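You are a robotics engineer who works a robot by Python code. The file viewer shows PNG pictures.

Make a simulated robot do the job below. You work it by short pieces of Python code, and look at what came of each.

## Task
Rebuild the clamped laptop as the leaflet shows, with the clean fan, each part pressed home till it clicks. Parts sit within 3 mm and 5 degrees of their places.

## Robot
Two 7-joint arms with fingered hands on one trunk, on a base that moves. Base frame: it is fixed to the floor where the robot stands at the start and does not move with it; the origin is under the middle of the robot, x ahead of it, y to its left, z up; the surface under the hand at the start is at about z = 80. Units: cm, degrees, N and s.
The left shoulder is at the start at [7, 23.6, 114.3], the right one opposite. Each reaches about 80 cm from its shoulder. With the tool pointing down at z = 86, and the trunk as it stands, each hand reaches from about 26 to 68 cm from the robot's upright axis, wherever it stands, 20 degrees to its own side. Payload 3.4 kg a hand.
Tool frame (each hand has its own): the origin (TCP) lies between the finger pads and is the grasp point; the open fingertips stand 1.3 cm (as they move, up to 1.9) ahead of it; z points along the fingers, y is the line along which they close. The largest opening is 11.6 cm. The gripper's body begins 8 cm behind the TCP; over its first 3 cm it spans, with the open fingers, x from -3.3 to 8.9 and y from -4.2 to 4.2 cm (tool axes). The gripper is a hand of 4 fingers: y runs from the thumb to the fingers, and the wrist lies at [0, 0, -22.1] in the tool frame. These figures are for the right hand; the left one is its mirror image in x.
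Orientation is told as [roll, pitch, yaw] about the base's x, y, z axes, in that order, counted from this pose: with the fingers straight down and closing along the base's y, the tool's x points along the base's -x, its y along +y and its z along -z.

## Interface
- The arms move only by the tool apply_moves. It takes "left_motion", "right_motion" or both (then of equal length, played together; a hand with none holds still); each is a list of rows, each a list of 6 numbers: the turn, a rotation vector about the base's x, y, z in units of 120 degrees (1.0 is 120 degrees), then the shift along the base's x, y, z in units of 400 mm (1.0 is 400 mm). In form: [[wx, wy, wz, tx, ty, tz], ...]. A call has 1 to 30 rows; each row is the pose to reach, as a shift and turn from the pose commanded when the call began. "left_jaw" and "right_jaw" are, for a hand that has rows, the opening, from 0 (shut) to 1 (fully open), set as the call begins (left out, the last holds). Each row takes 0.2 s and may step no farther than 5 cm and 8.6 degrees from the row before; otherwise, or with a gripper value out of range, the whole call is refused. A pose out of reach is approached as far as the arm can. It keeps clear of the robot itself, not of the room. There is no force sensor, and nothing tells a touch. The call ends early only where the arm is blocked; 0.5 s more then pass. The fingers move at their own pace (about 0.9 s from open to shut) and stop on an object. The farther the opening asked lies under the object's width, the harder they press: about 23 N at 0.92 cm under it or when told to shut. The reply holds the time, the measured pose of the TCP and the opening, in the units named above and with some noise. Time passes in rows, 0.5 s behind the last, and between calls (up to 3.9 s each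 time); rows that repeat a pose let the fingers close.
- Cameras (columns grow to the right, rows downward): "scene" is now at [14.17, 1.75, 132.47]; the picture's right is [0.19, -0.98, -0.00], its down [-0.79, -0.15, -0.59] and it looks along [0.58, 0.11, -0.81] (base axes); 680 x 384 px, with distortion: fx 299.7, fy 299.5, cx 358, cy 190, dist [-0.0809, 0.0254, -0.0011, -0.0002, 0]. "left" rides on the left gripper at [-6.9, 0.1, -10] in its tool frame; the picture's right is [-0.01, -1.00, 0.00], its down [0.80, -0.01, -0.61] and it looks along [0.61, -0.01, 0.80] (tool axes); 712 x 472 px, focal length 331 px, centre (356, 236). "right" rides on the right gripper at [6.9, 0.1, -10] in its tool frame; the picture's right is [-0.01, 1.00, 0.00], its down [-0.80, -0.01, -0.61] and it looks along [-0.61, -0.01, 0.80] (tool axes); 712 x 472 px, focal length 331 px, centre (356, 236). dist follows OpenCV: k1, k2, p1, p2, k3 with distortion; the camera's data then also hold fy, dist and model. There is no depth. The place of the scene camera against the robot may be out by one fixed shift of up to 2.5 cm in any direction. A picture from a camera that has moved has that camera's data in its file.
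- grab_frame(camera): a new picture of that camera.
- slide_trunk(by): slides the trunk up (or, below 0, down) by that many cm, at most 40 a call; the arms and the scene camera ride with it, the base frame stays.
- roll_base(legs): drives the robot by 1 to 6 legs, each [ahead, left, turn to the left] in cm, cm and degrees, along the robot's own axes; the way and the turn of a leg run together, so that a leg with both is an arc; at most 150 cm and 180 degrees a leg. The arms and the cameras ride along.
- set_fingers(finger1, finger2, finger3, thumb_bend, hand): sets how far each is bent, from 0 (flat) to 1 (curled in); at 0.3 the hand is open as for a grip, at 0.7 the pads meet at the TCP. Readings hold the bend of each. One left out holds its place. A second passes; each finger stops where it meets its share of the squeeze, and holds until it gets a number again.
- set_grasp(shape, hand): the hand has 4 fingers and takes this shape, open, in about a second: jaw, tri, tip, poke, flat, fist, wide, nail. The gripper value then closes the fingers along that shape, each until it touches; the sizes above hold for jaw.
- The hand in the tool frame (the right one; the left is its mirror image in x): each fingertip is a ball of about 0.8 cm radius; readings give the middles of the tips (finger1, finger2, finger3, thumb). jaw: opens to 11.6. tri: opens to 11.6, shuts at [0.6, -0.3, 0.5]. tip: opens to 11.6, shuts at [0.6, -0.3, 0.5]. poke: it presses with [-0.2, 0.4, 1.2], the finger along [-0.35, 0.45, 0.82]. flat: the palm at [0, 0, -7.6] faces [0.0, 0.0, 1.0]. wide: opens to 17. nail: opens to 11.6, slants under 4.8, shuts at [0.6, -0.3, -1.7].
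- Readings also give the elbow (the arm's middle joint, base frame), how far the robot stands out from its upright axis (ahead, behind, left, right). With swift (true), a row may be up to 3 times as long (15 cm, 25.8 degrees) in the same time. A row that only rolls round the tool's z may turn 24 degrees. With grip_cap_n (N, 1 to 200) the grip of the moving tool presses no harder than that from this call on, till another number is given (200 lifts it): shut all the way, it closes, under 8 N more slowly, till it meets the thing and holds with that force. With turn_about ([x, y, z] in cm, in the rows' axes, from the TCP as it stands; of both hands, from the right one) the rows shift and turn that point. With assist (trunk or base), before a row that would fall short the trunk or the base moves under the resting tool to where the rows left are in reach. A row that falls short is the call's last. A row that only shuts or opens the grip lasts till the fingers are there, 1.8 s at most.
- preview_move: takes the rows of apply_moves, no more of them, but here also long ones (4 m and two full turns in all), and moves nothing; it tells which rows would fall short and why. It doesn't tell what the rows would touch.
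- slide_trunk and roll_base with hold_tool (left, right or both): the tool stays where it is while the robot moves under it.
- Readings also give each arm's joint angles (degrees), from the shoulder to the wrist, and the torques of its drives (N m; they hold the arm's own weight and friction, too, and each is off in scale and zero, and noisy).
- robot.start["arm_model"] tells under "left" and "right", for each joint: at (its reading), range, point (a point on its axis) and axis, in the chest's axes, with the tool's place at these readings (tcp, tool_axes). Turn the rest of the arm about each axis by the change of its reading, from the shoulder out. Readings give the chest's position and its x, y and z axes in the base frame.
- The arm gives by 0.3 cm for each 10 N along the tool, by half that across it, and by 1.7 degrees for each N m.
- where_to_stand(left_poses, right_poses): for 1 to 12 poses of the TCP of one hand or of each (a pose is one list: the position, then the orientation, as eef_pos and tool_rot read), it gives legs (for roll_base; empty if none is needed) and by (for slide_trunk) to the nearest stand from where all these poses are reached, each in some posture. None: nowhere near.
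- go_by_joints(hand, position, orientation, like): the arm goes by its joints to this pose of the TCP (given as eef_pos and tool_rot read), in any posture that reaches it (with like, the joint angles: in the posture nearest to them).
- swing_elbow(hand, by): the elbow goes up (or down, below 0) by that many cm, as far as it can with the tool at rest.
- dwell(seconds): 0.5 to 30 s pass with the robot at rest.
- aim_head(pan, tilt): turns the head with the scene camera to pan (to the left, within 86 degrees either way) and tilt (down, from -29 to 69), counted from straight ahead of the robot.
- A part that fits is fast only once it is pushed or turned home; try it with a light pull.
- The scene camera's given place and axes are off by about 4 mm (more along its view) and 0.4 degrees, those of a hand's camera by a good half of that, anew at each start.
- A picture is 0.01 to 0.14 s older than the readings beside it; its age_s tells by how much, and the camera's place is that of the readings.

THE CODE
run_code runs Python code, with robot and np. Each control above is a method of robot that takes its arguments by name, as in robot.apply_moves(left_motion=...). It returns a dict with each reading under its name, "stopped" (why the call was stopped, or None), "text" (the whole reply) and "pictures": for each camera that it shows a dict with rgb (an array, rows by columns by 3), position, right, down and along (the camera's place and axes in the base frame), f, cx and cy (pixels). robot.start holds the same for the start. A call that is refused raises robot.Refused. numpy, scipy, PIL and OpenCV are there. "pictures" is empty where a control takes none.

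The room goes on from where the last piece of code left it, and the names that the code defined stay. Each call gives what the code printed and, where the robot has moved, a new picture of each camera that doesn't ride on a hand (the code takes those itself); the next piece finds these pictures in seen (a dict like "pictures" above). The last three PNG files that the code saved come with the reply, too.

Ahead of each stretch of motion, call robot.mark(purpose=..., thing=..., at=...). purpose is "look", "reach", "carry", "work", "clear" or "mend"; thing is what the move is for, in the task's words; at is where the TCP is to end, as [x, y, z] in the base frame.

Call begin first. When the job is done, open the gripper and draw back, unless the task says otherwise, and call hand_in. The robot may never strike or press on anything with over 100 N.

Request:
begin()

```text
The code runs in /workdir/runs/start0.
t: 0.0
left_eef_pos: [49.71, 26.21, 113.28]
left_tool_rot: [0.0, 0.2, -0.1]
left_width: 11.58
left_shape: jaw
left_bend: [0.3, 0.3, 0.3, 0.3]
left_fingertips: [[-1.89, 6.58, 0.58], [1.92, 6.64, 0.56], [1.86, -6.64, 0.49], [-1.96, -6.57, 0.58]]
left_joint angles: [110.4, 45.9, -80.8, 81.7, -78.4, 115.3, -50.4]
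left_joint torques: [10.3, -1.11, 5.85, 0.6, 0.12, -0.19, -0.21]
left_elbow: [26.6, 41.21, 121.97]
right_eef_pos: [46.06, -11.3, 106.75]
right_tool_rot: [0.0, -0.1, 0.0]
right_width: 11.59
right_shape: jaw
right_bend: [0.3, 0.3, 0.3, 0.3]
right_fingertips: [[1.91, 6.66, 0.51], [-1.9, 6.61, 0.46], [-1.98, -6.53, 0.45], [1.95, -6.61, 0.54]]
right_joint angles: [91.2, 30.3, -65.2, 95.1, -86.5, 115.2, 155.8]
right_joint torques: [8.53, 0.24, 5.75, 0.0, -0.02, 0.02, -0.04]
right_elbow: [31.7, -35.39, 116.31]
trunk travel left (down, up): [-65.0, 29.0]
robot x, y, heading: [-0.12, 0.12, 0.1]
stands out: [59.3, 26.3, 48.2, 42.4]
chest position: [0.32, -0.07, 114.39]
chest axes: [[1.0, 0.0, -0.0031], [0.0, 1.0, -0.0005], [0.0031, 0.0005, 1.0]]
head pan, tilt: [10.9, 53.6]
at 0 s; pictures: scene
```

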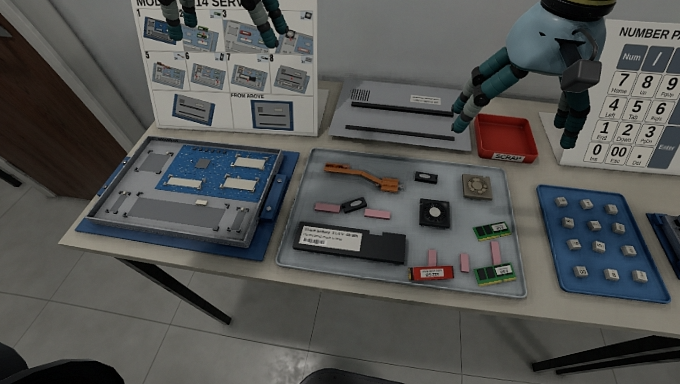

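```python
from PIL import Image
import cv2, json
print(robot.start.keys())
print(robot.start['arm_model'])
P={}
for c in ['scene','left','right']:
    r=robot.grab_frame(camera=c)
    print(r.keys())
    p=r['pictures'][c]
    P[c]=p
    print(c,{k:v for k,v in p.items() if k!='rgb'}, p['rgb'].shape)
    im=Image.fromarray(p['rgb'])
    im=im.resize((im.width*2,im.height*2),Image.LANCZOS)
    im.save(f'{c}.png')
```

```text
dict_keys(['stopped', 'text', 't', 'left_eef_pos', 'left_tool_rot', 'left_width', 'left_shape', 'left_bend', 'left_fingertips', 'left_joint angles', 'left_joint torques', 'left_elbow', 'right_eef_pos', 'right_tool_rot', 'right_width', 'right_shape', 'right_bend', 'right_fingertips', 'right_joint angles', 'right_joint torques', 'right_elbow', 'trunk travel left (down, up)', 'robot x, y, heading', 'stands out', 'chest position', 'chest axes', 'head pan, tilt', 'pictures', 'arm_model'])
{'left': {'at': [110.45, 45.85, -80.82, 81.69, -78.36, 115.25, -50.37], 'range': [[-66.0, 170.0], [-23.0, 147.0], [-147.0, 147.0], [2.0, 144.0], [-164.0, 164.0], [-115.0, 115.0], [-172.0, 172.0]], 'point': [[6.65, 16.86, 0.04], [6.65, 23.55, 0.04], [11.99, 29.44, 2.06], [26.21, 41.21, 7.9], [34.56, 37.92, 12.61], [48.89, 26.02, 21.48], [48.92, 26.02, 15.98]], 'axis': [[0.0, -1.0, -0.0005], [-0.3523, -0.0004, 0.9359], [-0.6518, -0.7175, -0.2457], [0.455, -0.1107, -0.8836], [-0.6946, 0.5768, -0.4299], [0.6376, 0.7704, 0.0034], [-0.005, -0.0003, 1.0]], 'slides': [False, False, False, False, False, False, False], 'tcp': [49.0, 26.03, -0.66], 'tool_axes': [[-1.0, -0.0003, -0.005], [-0.0003, 1.0, 0.0003], [0.005, 0.0003, -1.0]]}, 'right': {'at': [91.22, 30.31, -65.15, 95.13, -86.54, 115.19, 155.8], 'range': [[-66.0, 170.0], [-23.0, 147.0], [-147.0, 147.0], [2.0, 144.0], [-164.0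, 164.0], [-115.0, 115.0], [-172.0, 172.0]], 'point': [[6.65, -16.97, 0.02], [6.65, -23.66, 0.02], [13.73, -27.8, 0.19], [31.53, -35.22, 1.83], [37.69, -28.45, 6.15], [45.3, -11.42, 14.99], [45.33, -11.41, 9.49]], 'axis': [[0.0, -1.0, -0.0005], [0.0244, 0.0005, -0.9997], [0.8631, -0.5046, 0.0208], [-0.2341, -0.3632, 0.9018], [0.3686, 0.8252, 0.428], [-0.9121, 0.4099, -0.0047], [0.0054, 0.0005, -1.0]], 'slides': [False, False, False, False, False, False, False], 'tcp': [45.42, -11.41, -7.15], 'tool_axes': [[-1.0, 0.0001, -0.0054], [0.0001, 1.0, 0.0005], [0.0054, 0.0005, -1.0]]}}
dict_keys(['stopped', 'text', 'taken', 'pictures'])
scene {'position': array([ 14.17,   1.75, 132.47]), 'right': array([ 1.885e-01, -9.821e-01, -1.000e-04]), 'down': array([-0.7919, -0.1519, -0.5915]), 'along': array([ 0.5809,  0.1116, -0.8063]), 'f': 299.7, 'cx': 358.0, 'cy': 190.0, 'fy': 299.5, 'dist': array([-0.0809,  0.0254, -0.0011, -0.0002,  0.    ]), 'model': 'radial', 'age_s': 0.031} (384, 680, 3)
dict_keys(['stopped', 'text', 'taken', 'pictures'])
left {'position': array([ 56.71,  26.23, 123.49]), 'right': array([ 0.009 , -1.    ,  0.0011]), 'down': array([-0.7943, -0.0065,  0.6075]), 'along': array([-0.6075, -0.0064, -0.7944]), 'f': 331.4, 'cx': 356.0, 'cy': 236.0, 'age_s': 0.022} (472, 712, 3)
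dict_keys(['stopped', 'text', 'taken', 'pictures'])
right {'position': array([ 39.3 , -11.32, 116.96]), 'right': array([ 0.0084,  1.    , -0.0019]), 'down': array([ 0.7954, -0.0055,  0.6061]), 'along': array([ 0.6061, -0.0066, -0.7954]), 'f': 331.4, 'cx': 356.0, 'cy': 236.0, 'age_s': 0.039} (472, 712, 3)
at 0 s; pictures: scene.png, left.png, right.png
```

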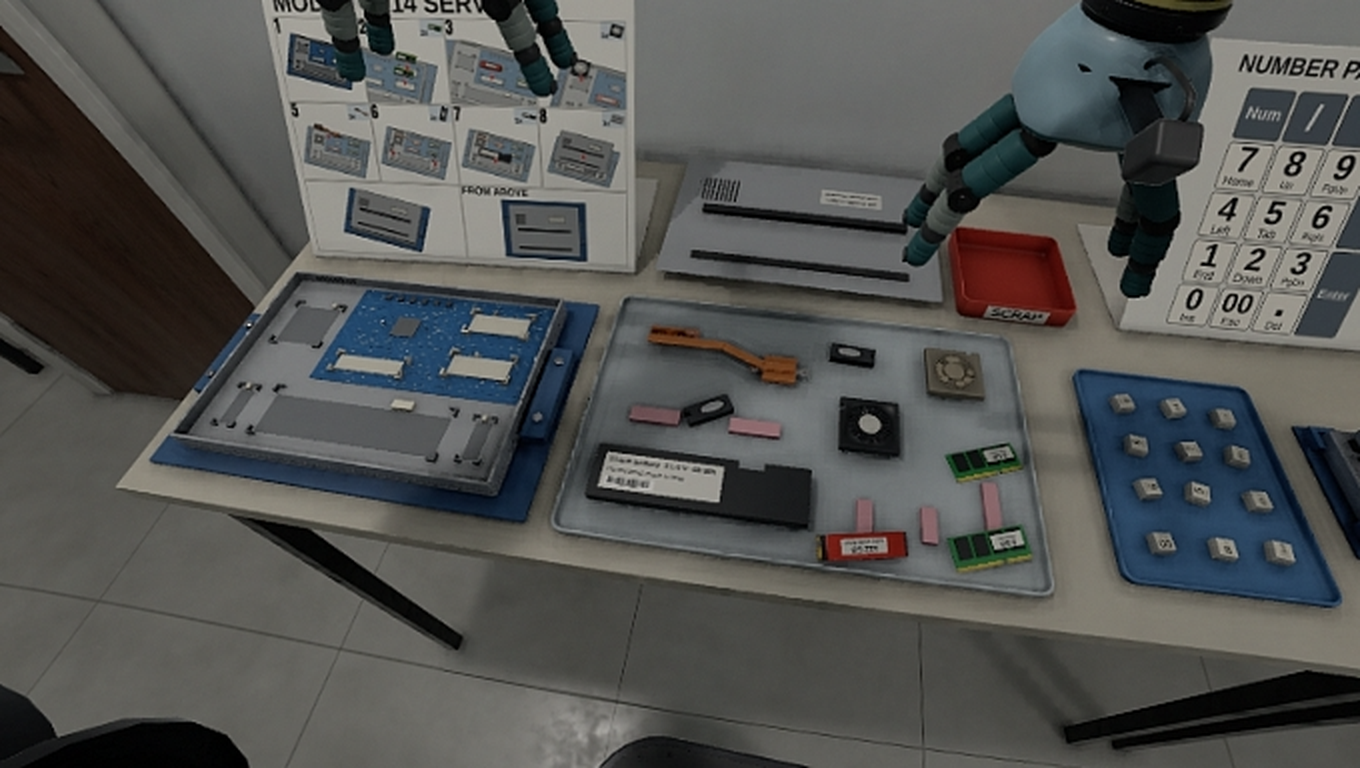

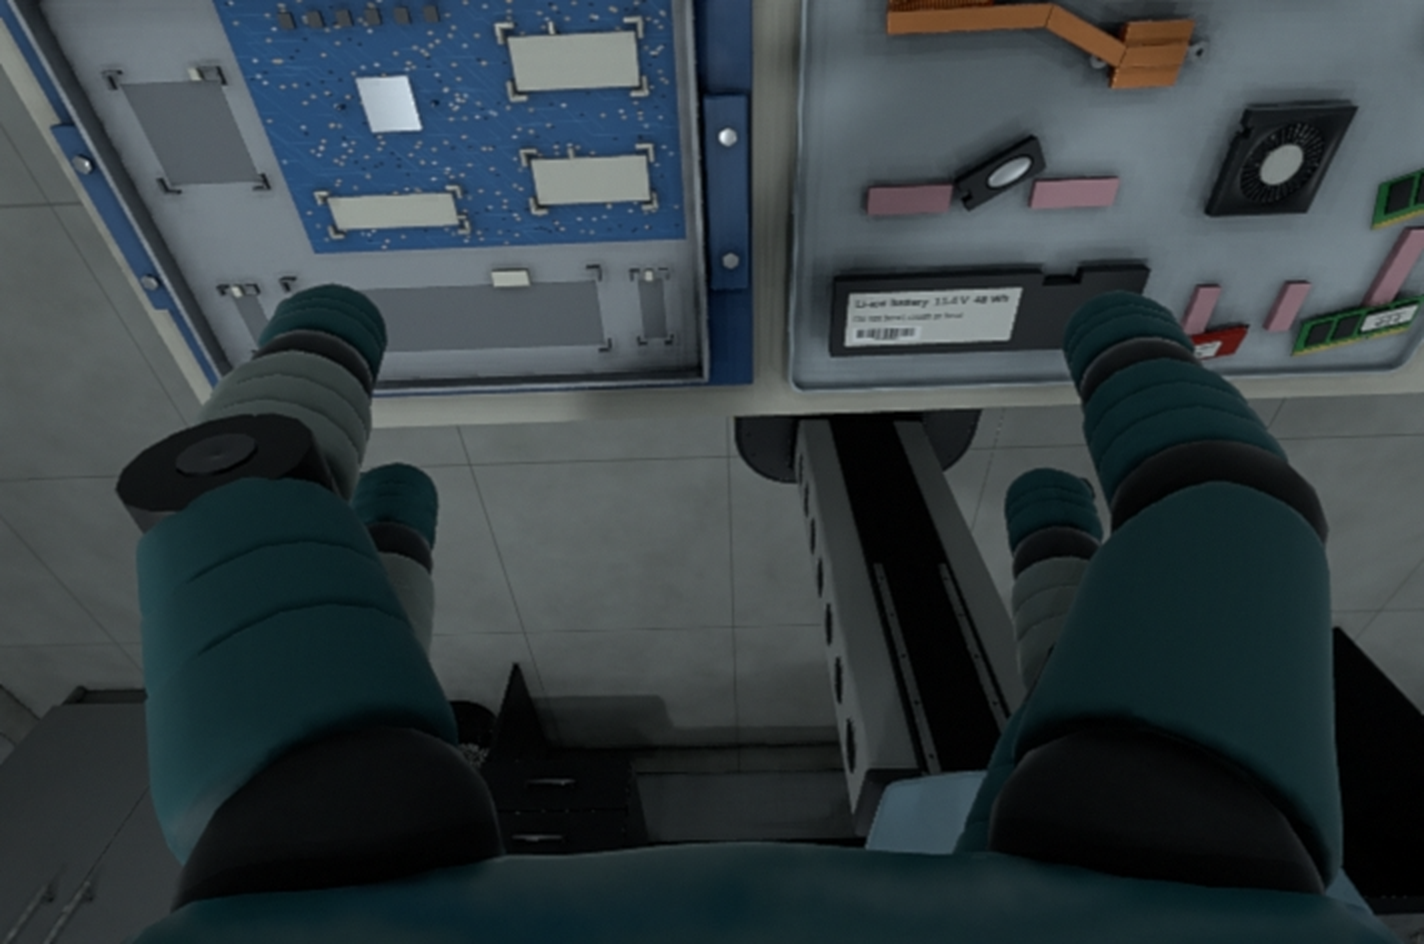

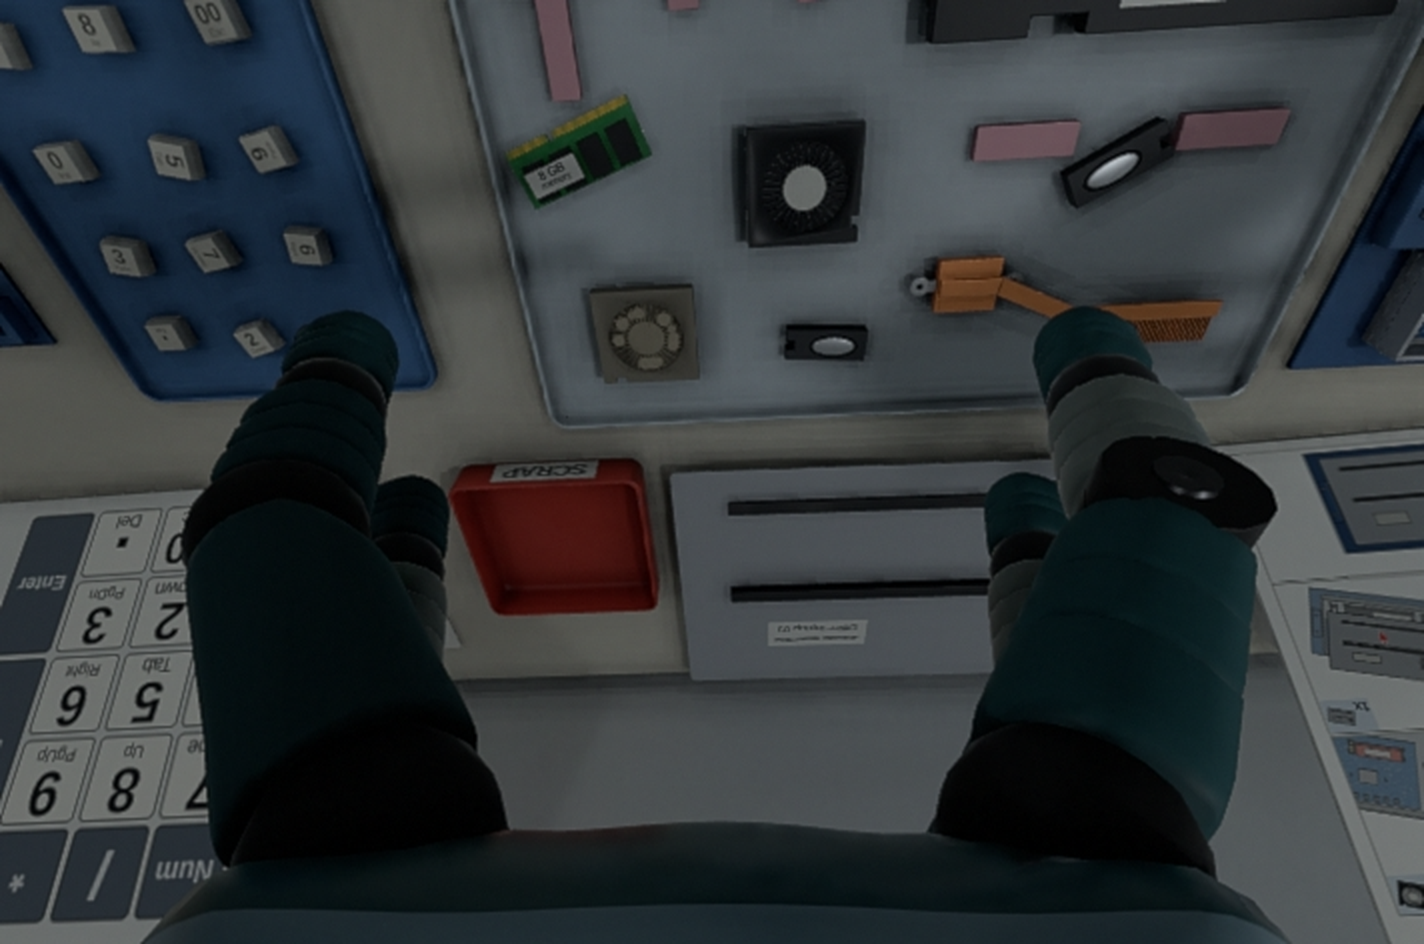

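```python
def grab(c,n=1):
    acc=None
    for i in range(n):
        p=robot.grab_frame(camera=c)['pictures'][c]
        a=p['rgb'].astype(np.float32)
        acc=a if acc is None else acc+a
    p=dict(p); p['rgb']=(acc/n); p['name']=c
    return p
def crop(p,box,s=4,name='crop.png',gain=1.0,gamma=1.0):
    a=p['rgb'] if isinstance(p,dict) else p
    x0,y0,x1,y1=box
    a=np.clip(a[y0:y1,x0:x1].astype(np.float32)*gain,0,255)
    a=255*(a/255)**gamma
    a=cv2.resize(a,None,fx=s,fy=s,interpolation=cv2.INTER_CUBIC)
    Image.fromarray(np.clip(a,0,255).astype(np.uint8)).save(name)
S0=grab('scene',8); L0=grab('left',8); R0=grab('right',8)
crop(S0,(125,0,335,140),7,'a.png',1.4)
crop(S0,(60,125,310,270),6,'b.png',1.4)
crop(S0,(270,135,535,305),6,'c.png',1.4)
```

```text
at 0 s; pictures: a.png, b.png, c.png
```

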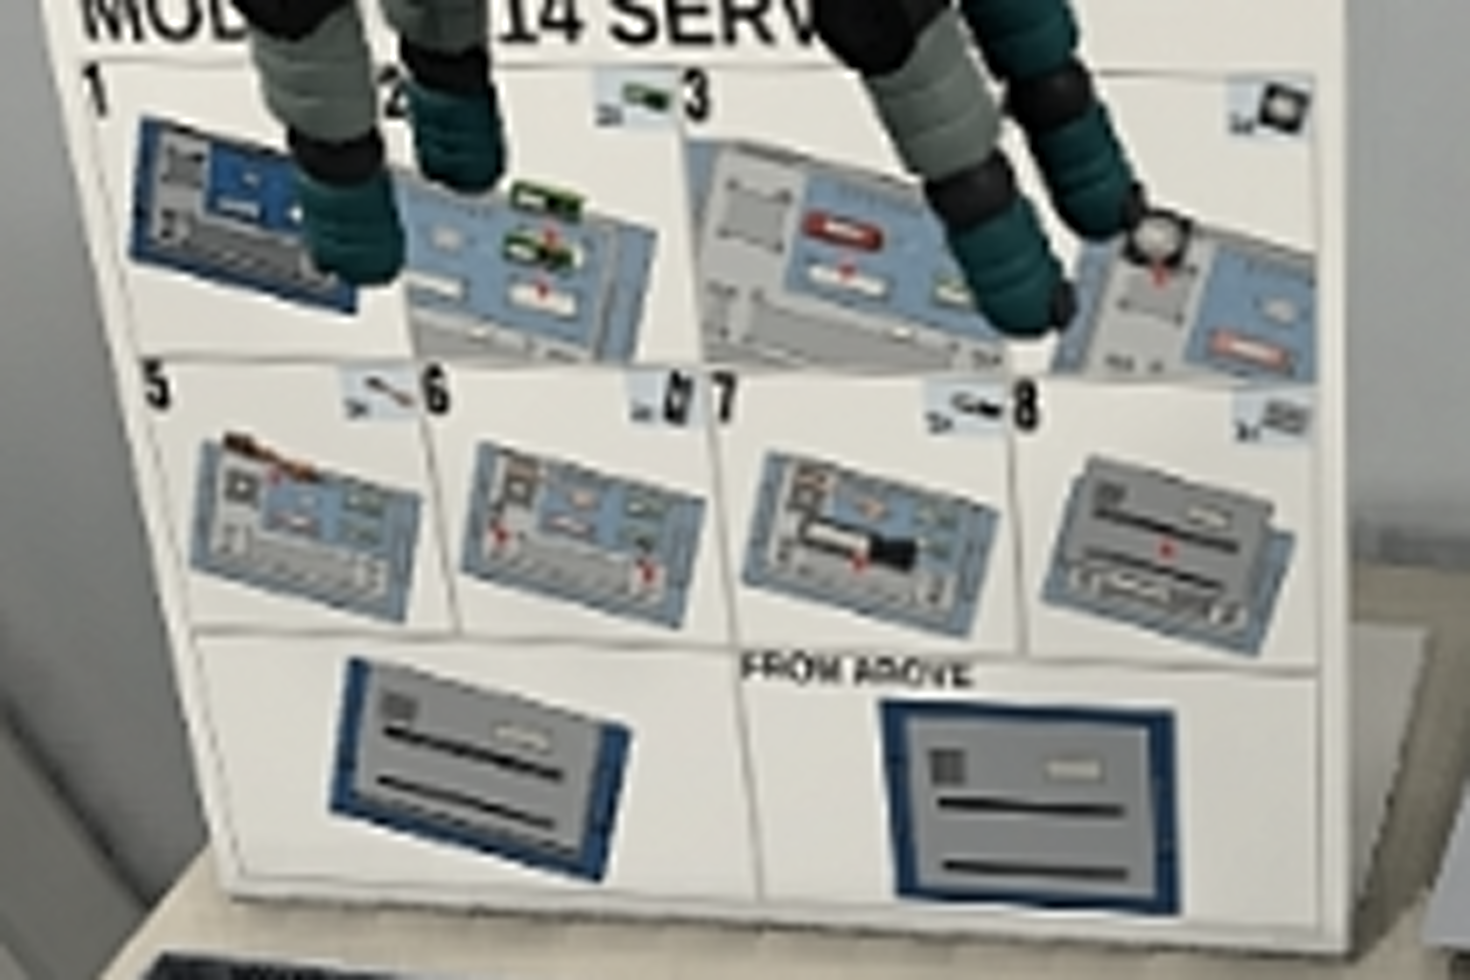

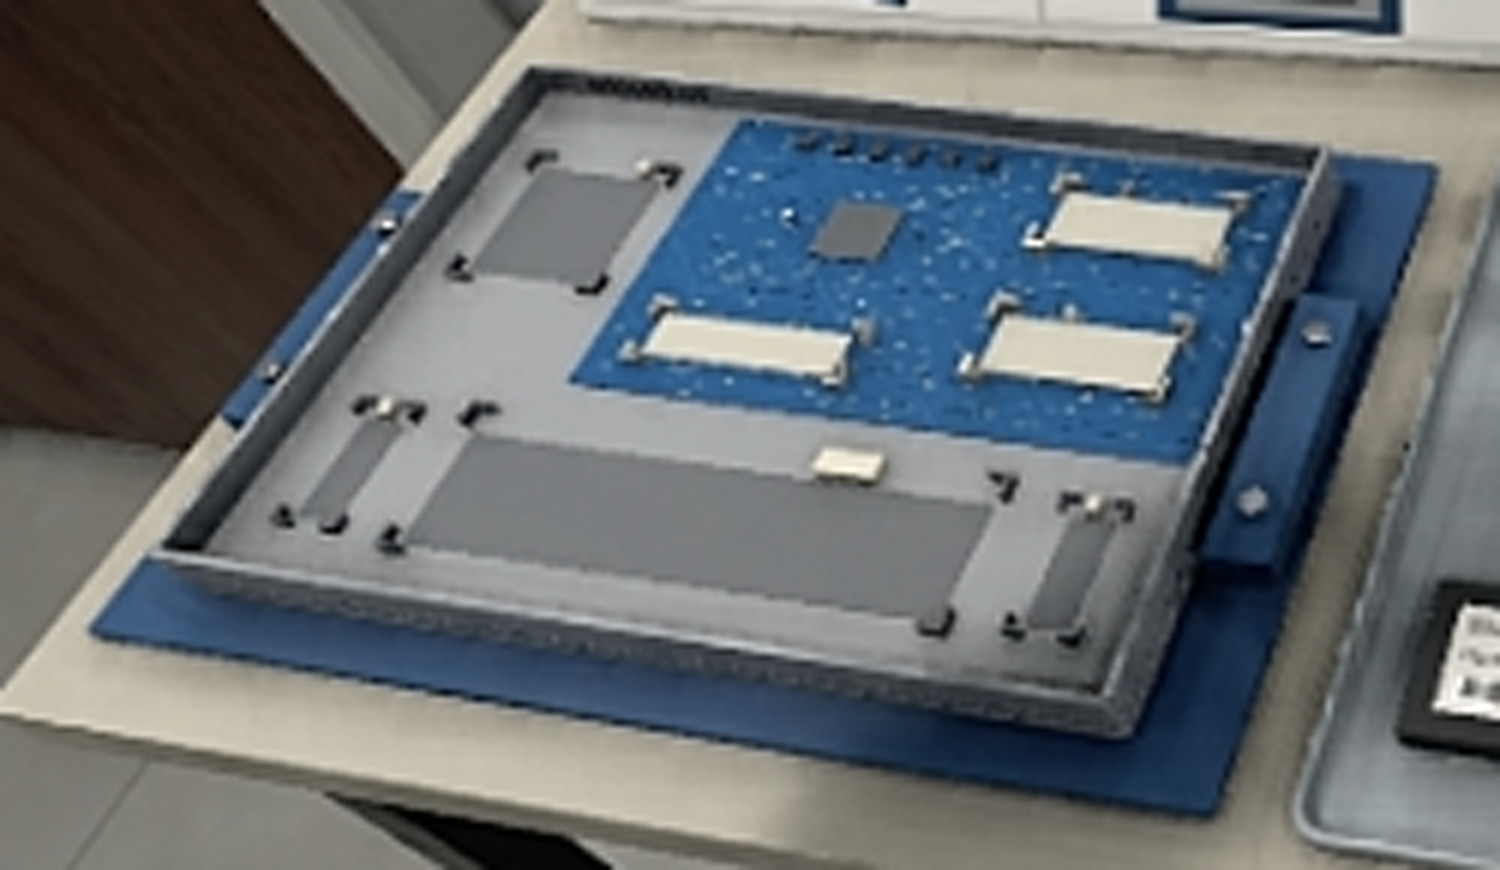

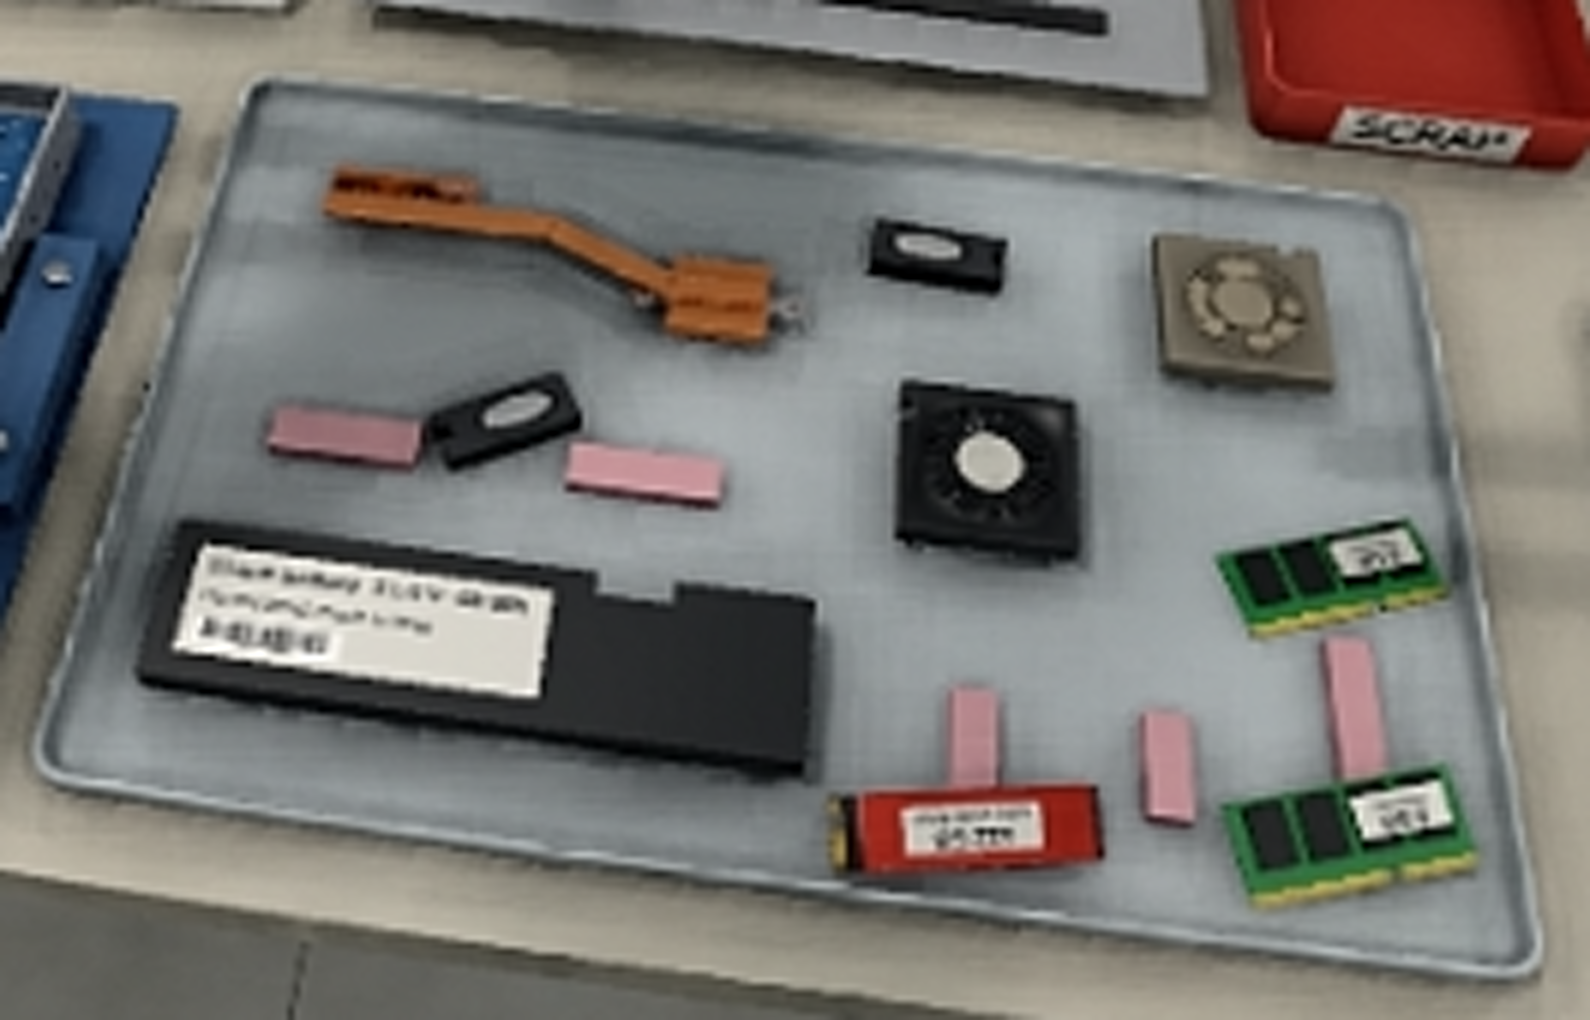

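```python
crop(L0,(20,0,380,210),4,'a.png',1.4)
crop(L0,(390,0,712,210),4.5,'b.png',1.4)
crop(R0['rgb'][::-1,::-1],(50,240,490,472),3.5,'c.png',1.8)
```

```text
at 0 s; pictures: a.png, b.png, c.png
```

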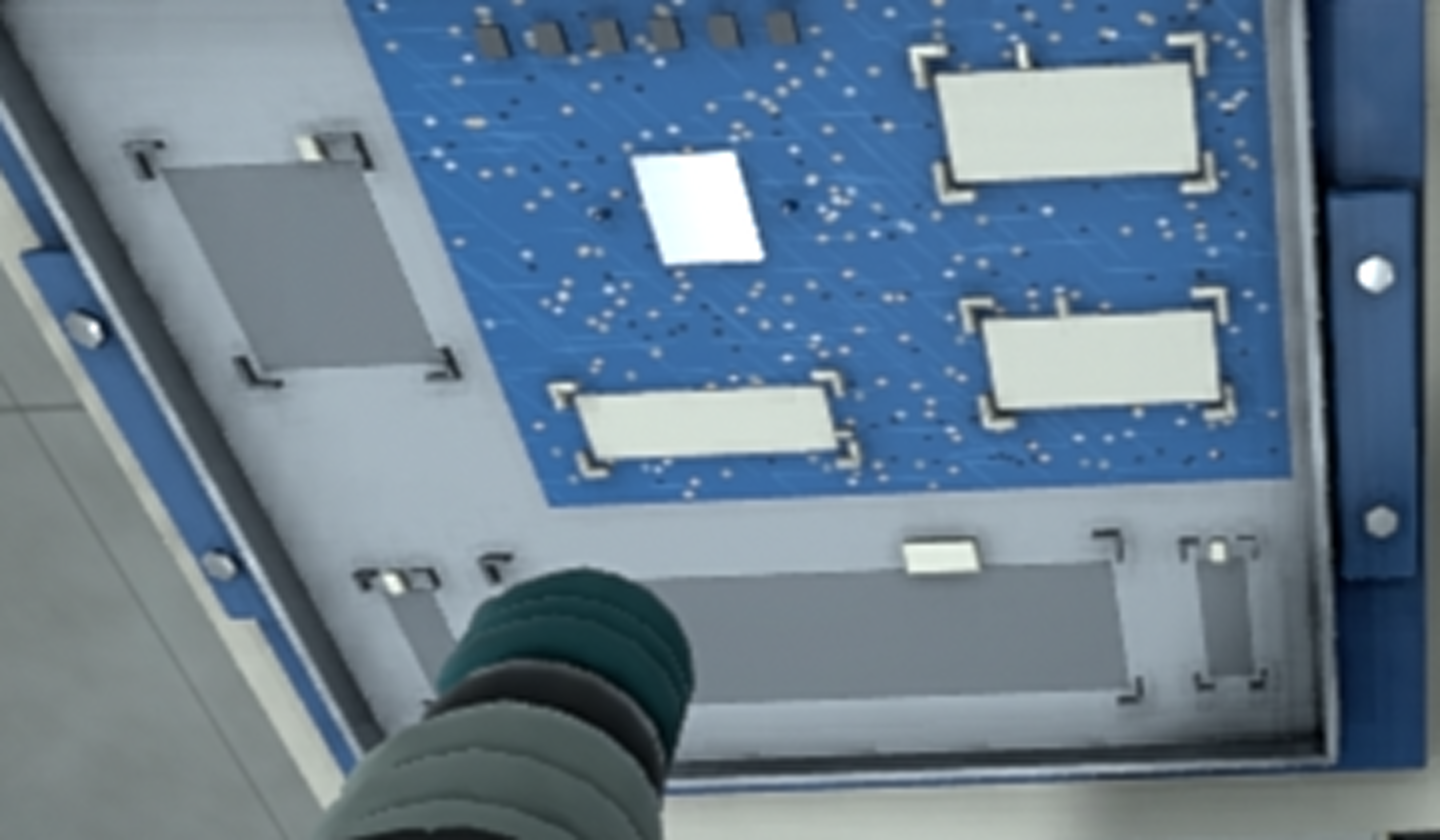

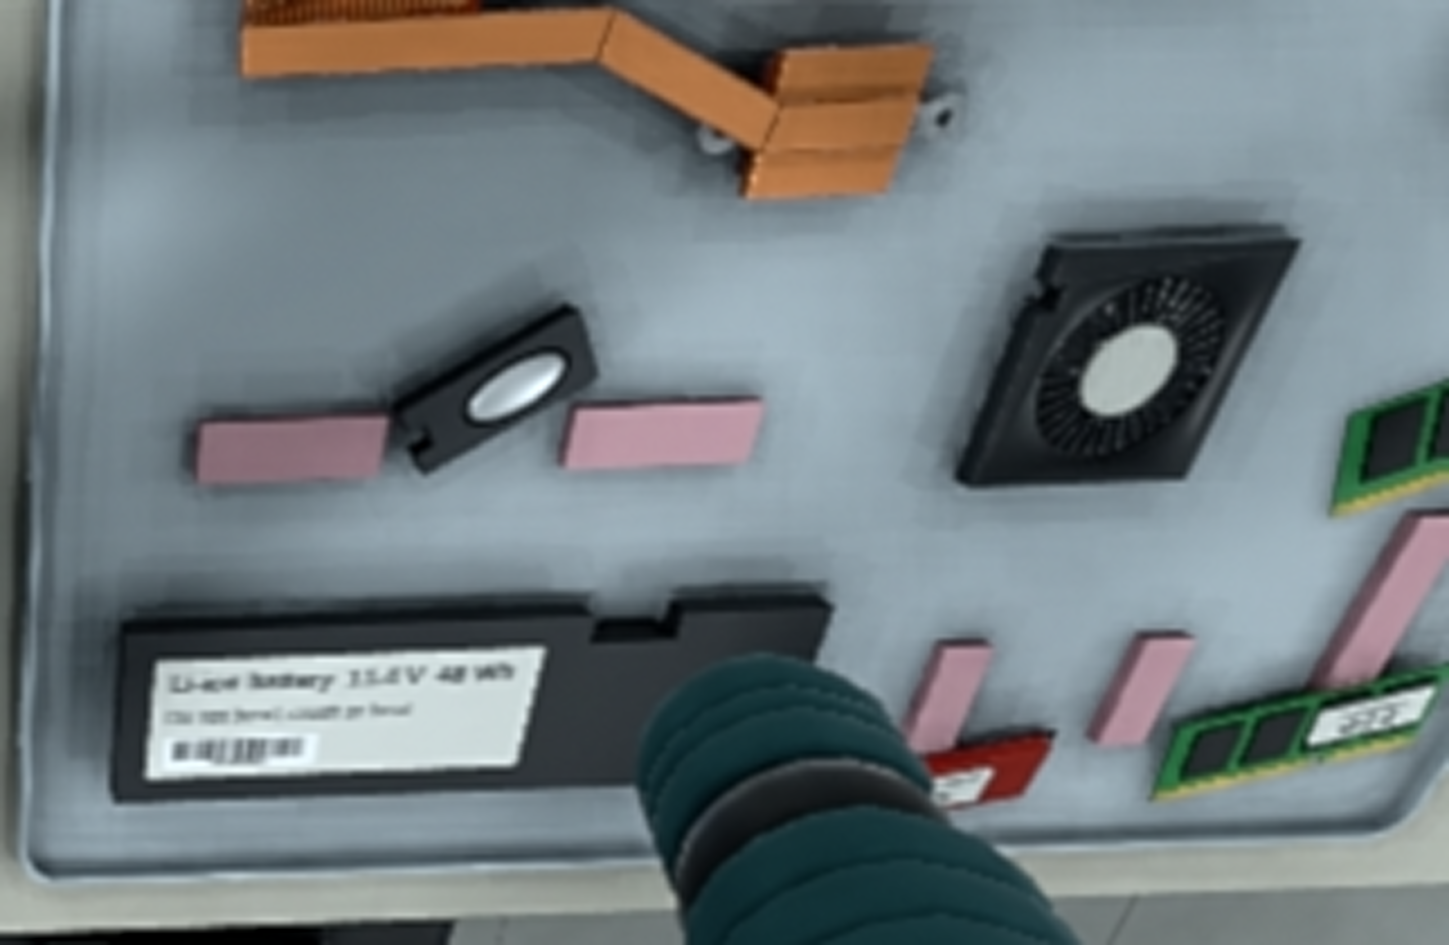

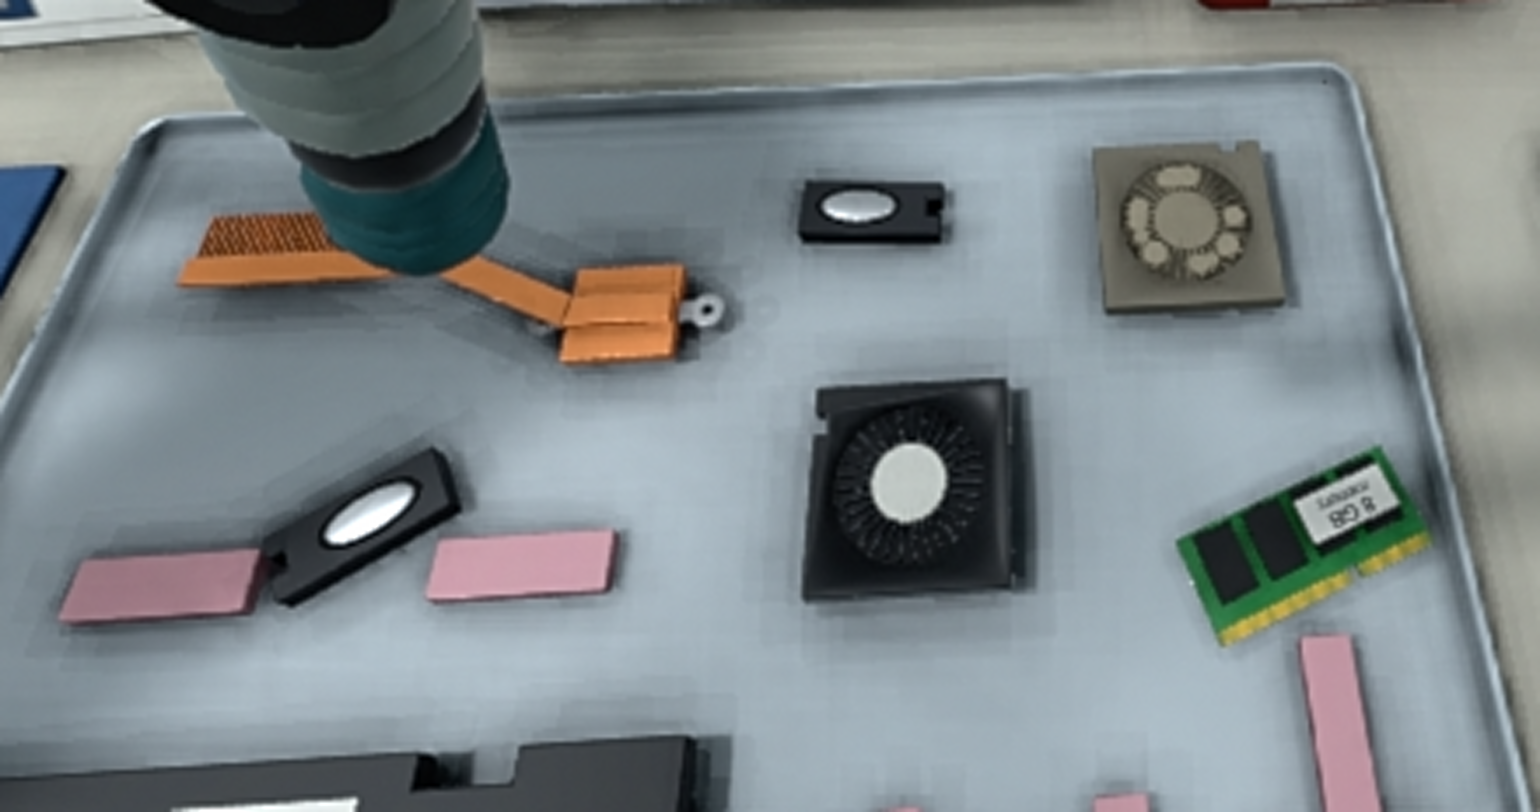

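```python
from scipy.spatial.transform import Rotation as Rot
from scipy.optimize import least_squares
def camR(p):
    R=np.array([p['right'],p['down'],p['along']],float)
    U,_,Vt=np.linalg.svd(R); return U@Vt
def proj(p,X):
    X=np.asarray(X,float); sh=X.shape[:-1]
    c=(X.reshape(-1,3)-p['position'])@camR(p).T
    x=c[:,0]/c[:,2]; y=c[:,1]/c[:,2]
    if 'dist' in p and p['dist'] is not None:
        k1,k2,p1,p2,k3=p['dist']; r2=x*x+y*y
        rad=1+k1*r2+k2*r2**2+k3*r2**3
        x,y=x*rad+2*p1*x*y+p2*(r2+2*x*x), y*rad+p1*(r2+2*y*y)+2*p2*x*y
    u=p['f']*x+p['cx']; v=p.get('fy',p['f'])*y+p['cy']
    u[c[:,2]<=0]=-1e4
    return np.stack([u,v],-1).reshape(sh+(2,))
def ray(p,uv):
    uv=np.asarray(uv,float)
    x=(uv[0]-p['cx'])/p['f']; y=(uv[1]-p['cy'])/p.get('fy',p['f'])
    if 'dist' in p and p['dist'] is not None:
        k1,k2,p1,p2,k3=p['dist']; x0,y0=x,y
        for i in range(20):
            r2=x*x+y*y; rad=1+k1*r2+k2*r2**2+k3*r2**3
            x,y=(x0-2*p1*x*y-p2*(r2+2*x*x))/rad,(y0-p1*(r2+2*y*y)-2*p2*x*y)/rad
    d=camR(p).T@np.array([x,y,1.]); return d/np.linalg.norm(d)
def onz(p,uv,z):
    d=ray(p,uv); t=(z-p['position'][2])/d[2]; return p['position']+t*d
def tri(obs):
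    A=np.zeros((3,3)); b=np.zeros(3)
    for p,uv in obs:
        d=ray(p,uv); M=np.eye(3)-np.outer(d,d); A+=M; b+=M@p['position']
    X=np.linalg.solve(A,b)
    return X,[np.round(proj(p,X)-np.array(uv),2) for p,uv in obs]
def ortho(p,z,xr,yr,ppc=20,gain=1.4,grid=1,lab=True,gamma=1.0):
    # up = +x, left = +y
    H=int(round((xr[1]-xr[0])*ppc)); W=int(round((yr[1]-yr[0])*ppc))
    xs=xr[1]-(np.arange(H)+.5)/ppc; ys=yr[1]-(np.arange(W)+.5)/ppc
    X=np.stack(list(np.meshgrid(xs,ys,indexing='ij'))+[np.full((H,W),float(z))],-1)
    uv=proj(p,X).astype(np.float32)
    o=cv2.remap(p['rgb'].astype(np.float32),uv[...,0],uv[...,1],cv2.INTER_CUBIC)
    o=(255*(np.clip(o*gain,0,255)/255)**gamma).astype(np.uint8).copy()
    if grid:
        for x in np.arange(np.ceil(xr[0]/grid)*grid,xr[1],grid):
            r=int((xr[1]-x)*ppc)
            cv2.line(o,(0,r),(6,r),(255,255,0),1)
            if lab: cv2.putText(o,f'{x:g}',(8,r+4),cv2.FONT_HERSHEY_SIMPLEX,0.4,(255,255,0),1)
            for y in np.arange(np.ceil(yr[0]/grid)*grid,yr[1],grid):
                c=int((yr[1]-y)*ppc); o[max(r-1,0):r+1,max(c-1,0):c+1]=(255,0,255)
        for y in np.arange(np.ceil(yr[0]/grid)*grid,yr[1],grid):
            c=int((yr[1]-y)*ppc)
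            cv2.line(o,(c,0),(c,6),(255,255,0),1)
            if lab: cv2.putText(o,f'{y:g}',(c-8,18),cv2.FONT_HERSHEY_SIMPLEX,0.4,(255,255,0),1)
    return o
def save(a,n): Image.fromarray(np.clip(a,0,255).astype(np.uint8)).save(n)
save(ortho(S0,80,(28,85),(-35,65),15,grid=5),'a.png')
save(ortho(L0,80,(28,85),(-35,65),15,grid=5),'b.png')
save(ortho(R0,80,(28,85),(-35,65),15,grid=5,gain=1.8),'c.png')
```

```text
at 0 s; pictures: a.png, b.png, c.png
```

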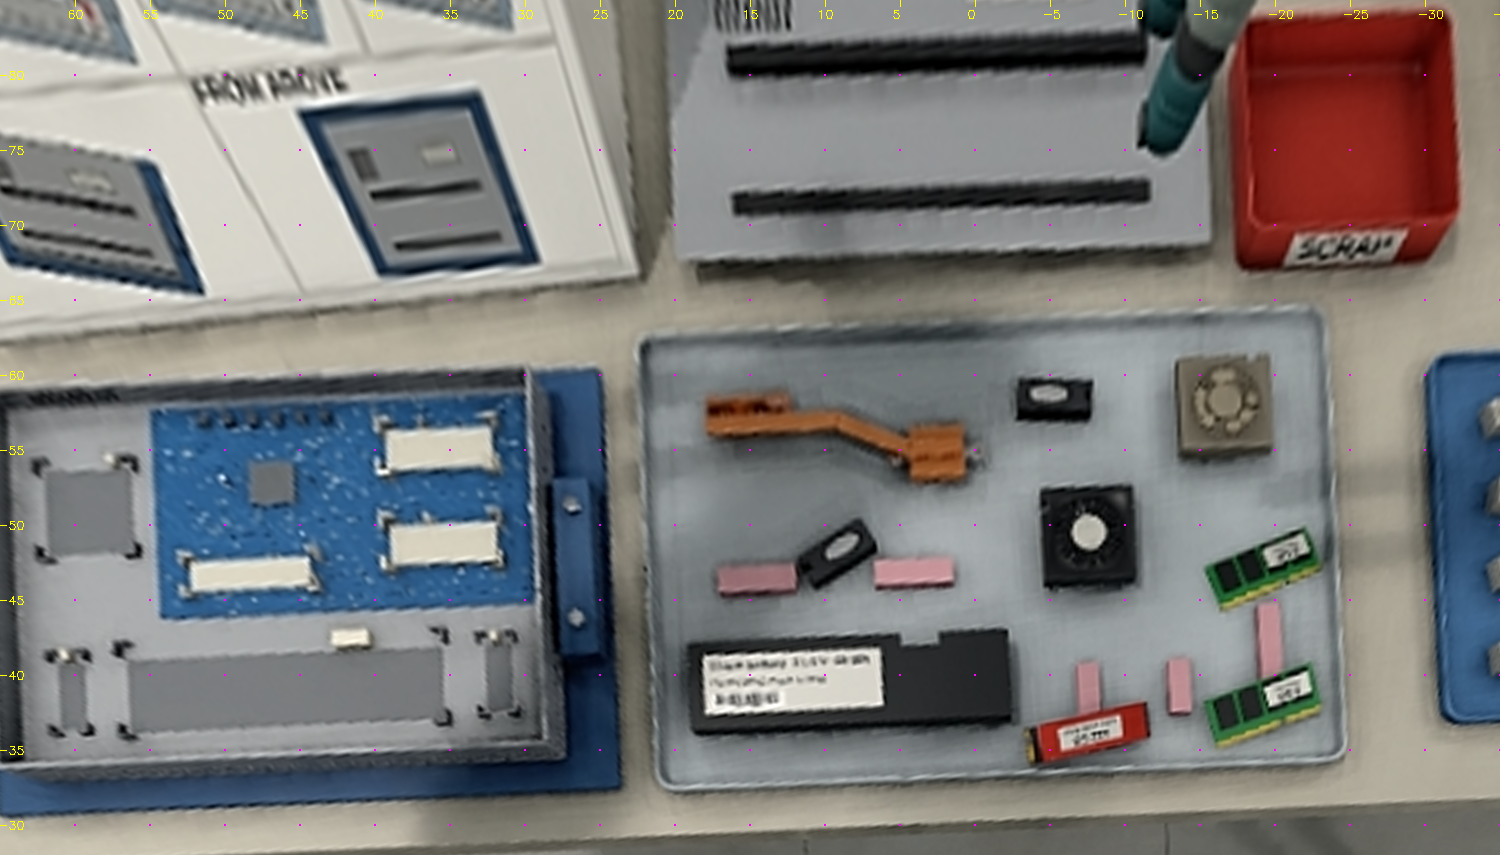

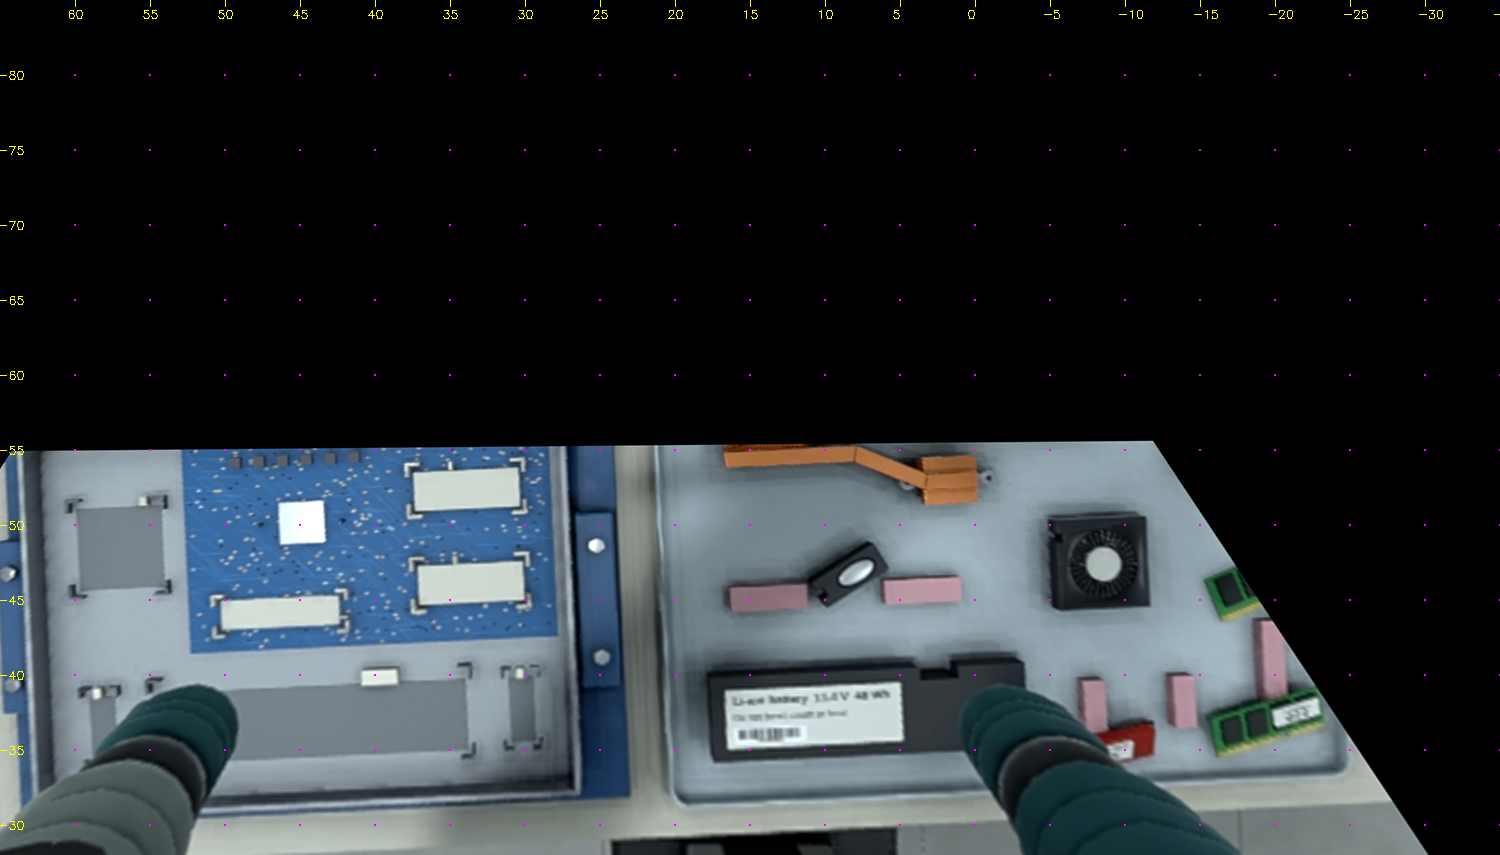

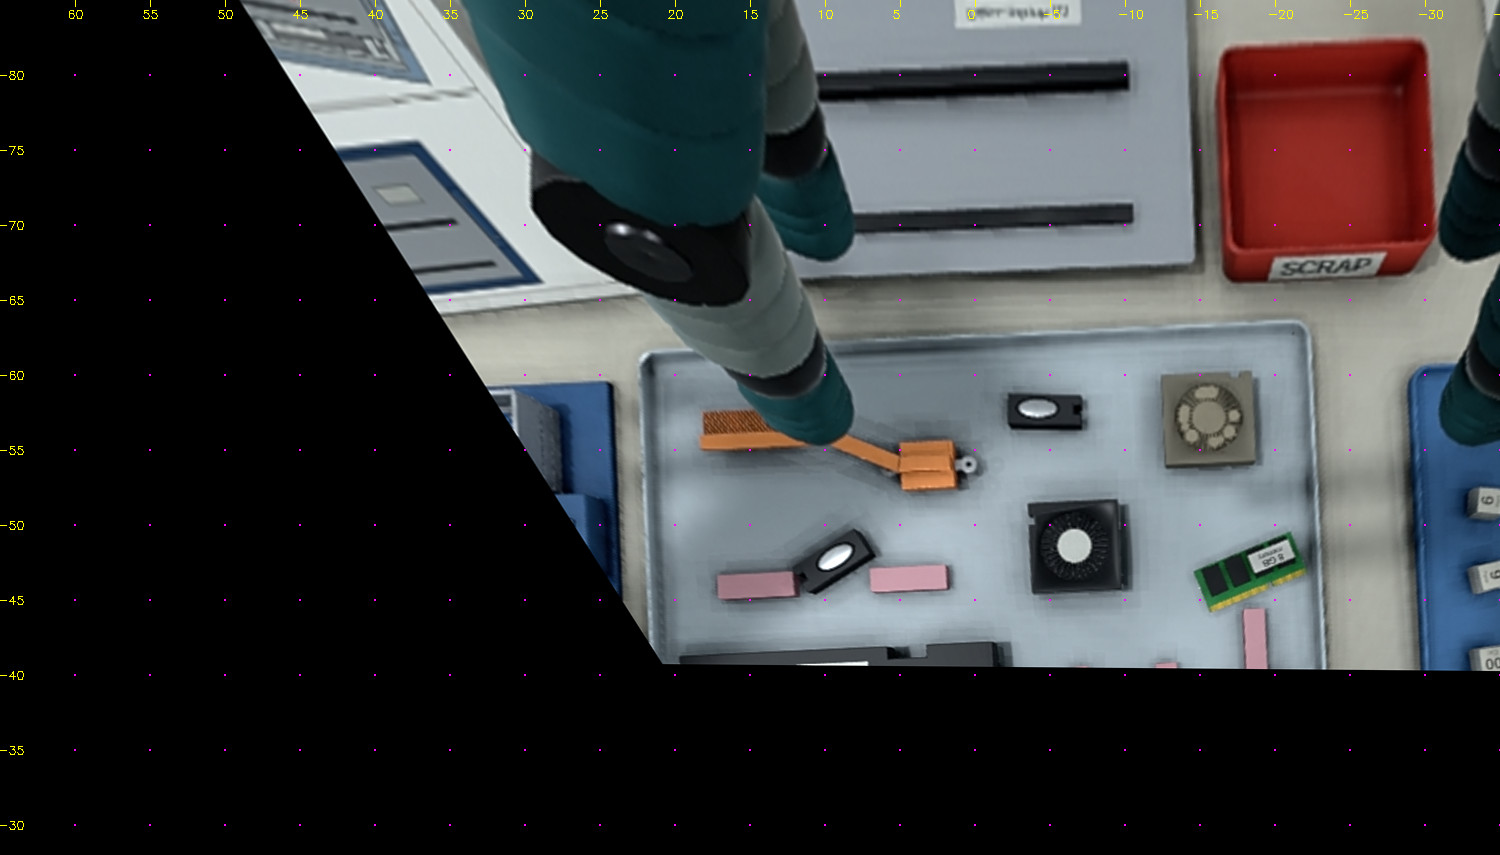

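```python
def zoom(p,box,s=8,gain=1.5,step=10,gamma=1.0,marks=None):
    a=p['rgb'] if isinstance(p,dict) else p
    x0,y0,x1,y1=[int(v) for v in box]
    M=np.array([[s,0,(-x0+.5)*s-.5],[0,s,(-y0+.5)*s-.5]],np.float32)
    o=cv2.warpAffine(a.astype(np.float32),M,(int((x1-x0)*s),int((y1-y0)*s)),flags=cv2.INTER_CUBIC)
    o=(255*(np.clip(o*gain,0,255)/255)**gamma).astype(np.uint8).copy()
    if step:
        for x in range((x0//step+1)*step,x1,step):
            c=int((x-x0+.5)*s); cv2.line(o,(c,0),(c,6),(255,255,0),1); cv2.putText(o,str(x),(c-12,18),cv2.FONT_HERSHEY_SIMPLEX,0.4,(255,255,0),1)
            for y in range((y0//step+1)*step,y1,step):
                r=int((y-y0+.5)*s); o[r-1:r+1,c-1:c+1]=(255,0,255)
        for y in range((y0//step+1)*step,y1,step):
            r=int((y-y0+.5)*s); cv2.line(o,(0,r),(6,r),(255,255,0),1); cv2.putText(o,str(y),(8,r+4),cv2.FONT_HERSHEY_SIMPLEX,0.4,(255,255,0),1)
    if marks is not None:
        for m in marks:
            m=np.asarray(m,float); q=np.round(((m-[x0,y0]+.5)*s-.5)*16).astype(np.int32)
            if q.ndim==1: cv2.circle(o,tuple(int(v) for v in q),48,(255,0,0),1,cv2.LINE_AA,4)
            else: cv2.polylines(o,[q],True,(255,0,0),1,cv2.LINE_AA,4)
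    return o
save(zoom(L0,(420,0,712,190),5),'a.png')
save(zoom(R0,(230,0,660,220),3.5,gain=1.9,step=20),'b.png')
save(zoom(S0,(300,155,530,295),6.5),'c.png')
```

```text
at 0 s; pictures: a.png, b.png, c.png
```

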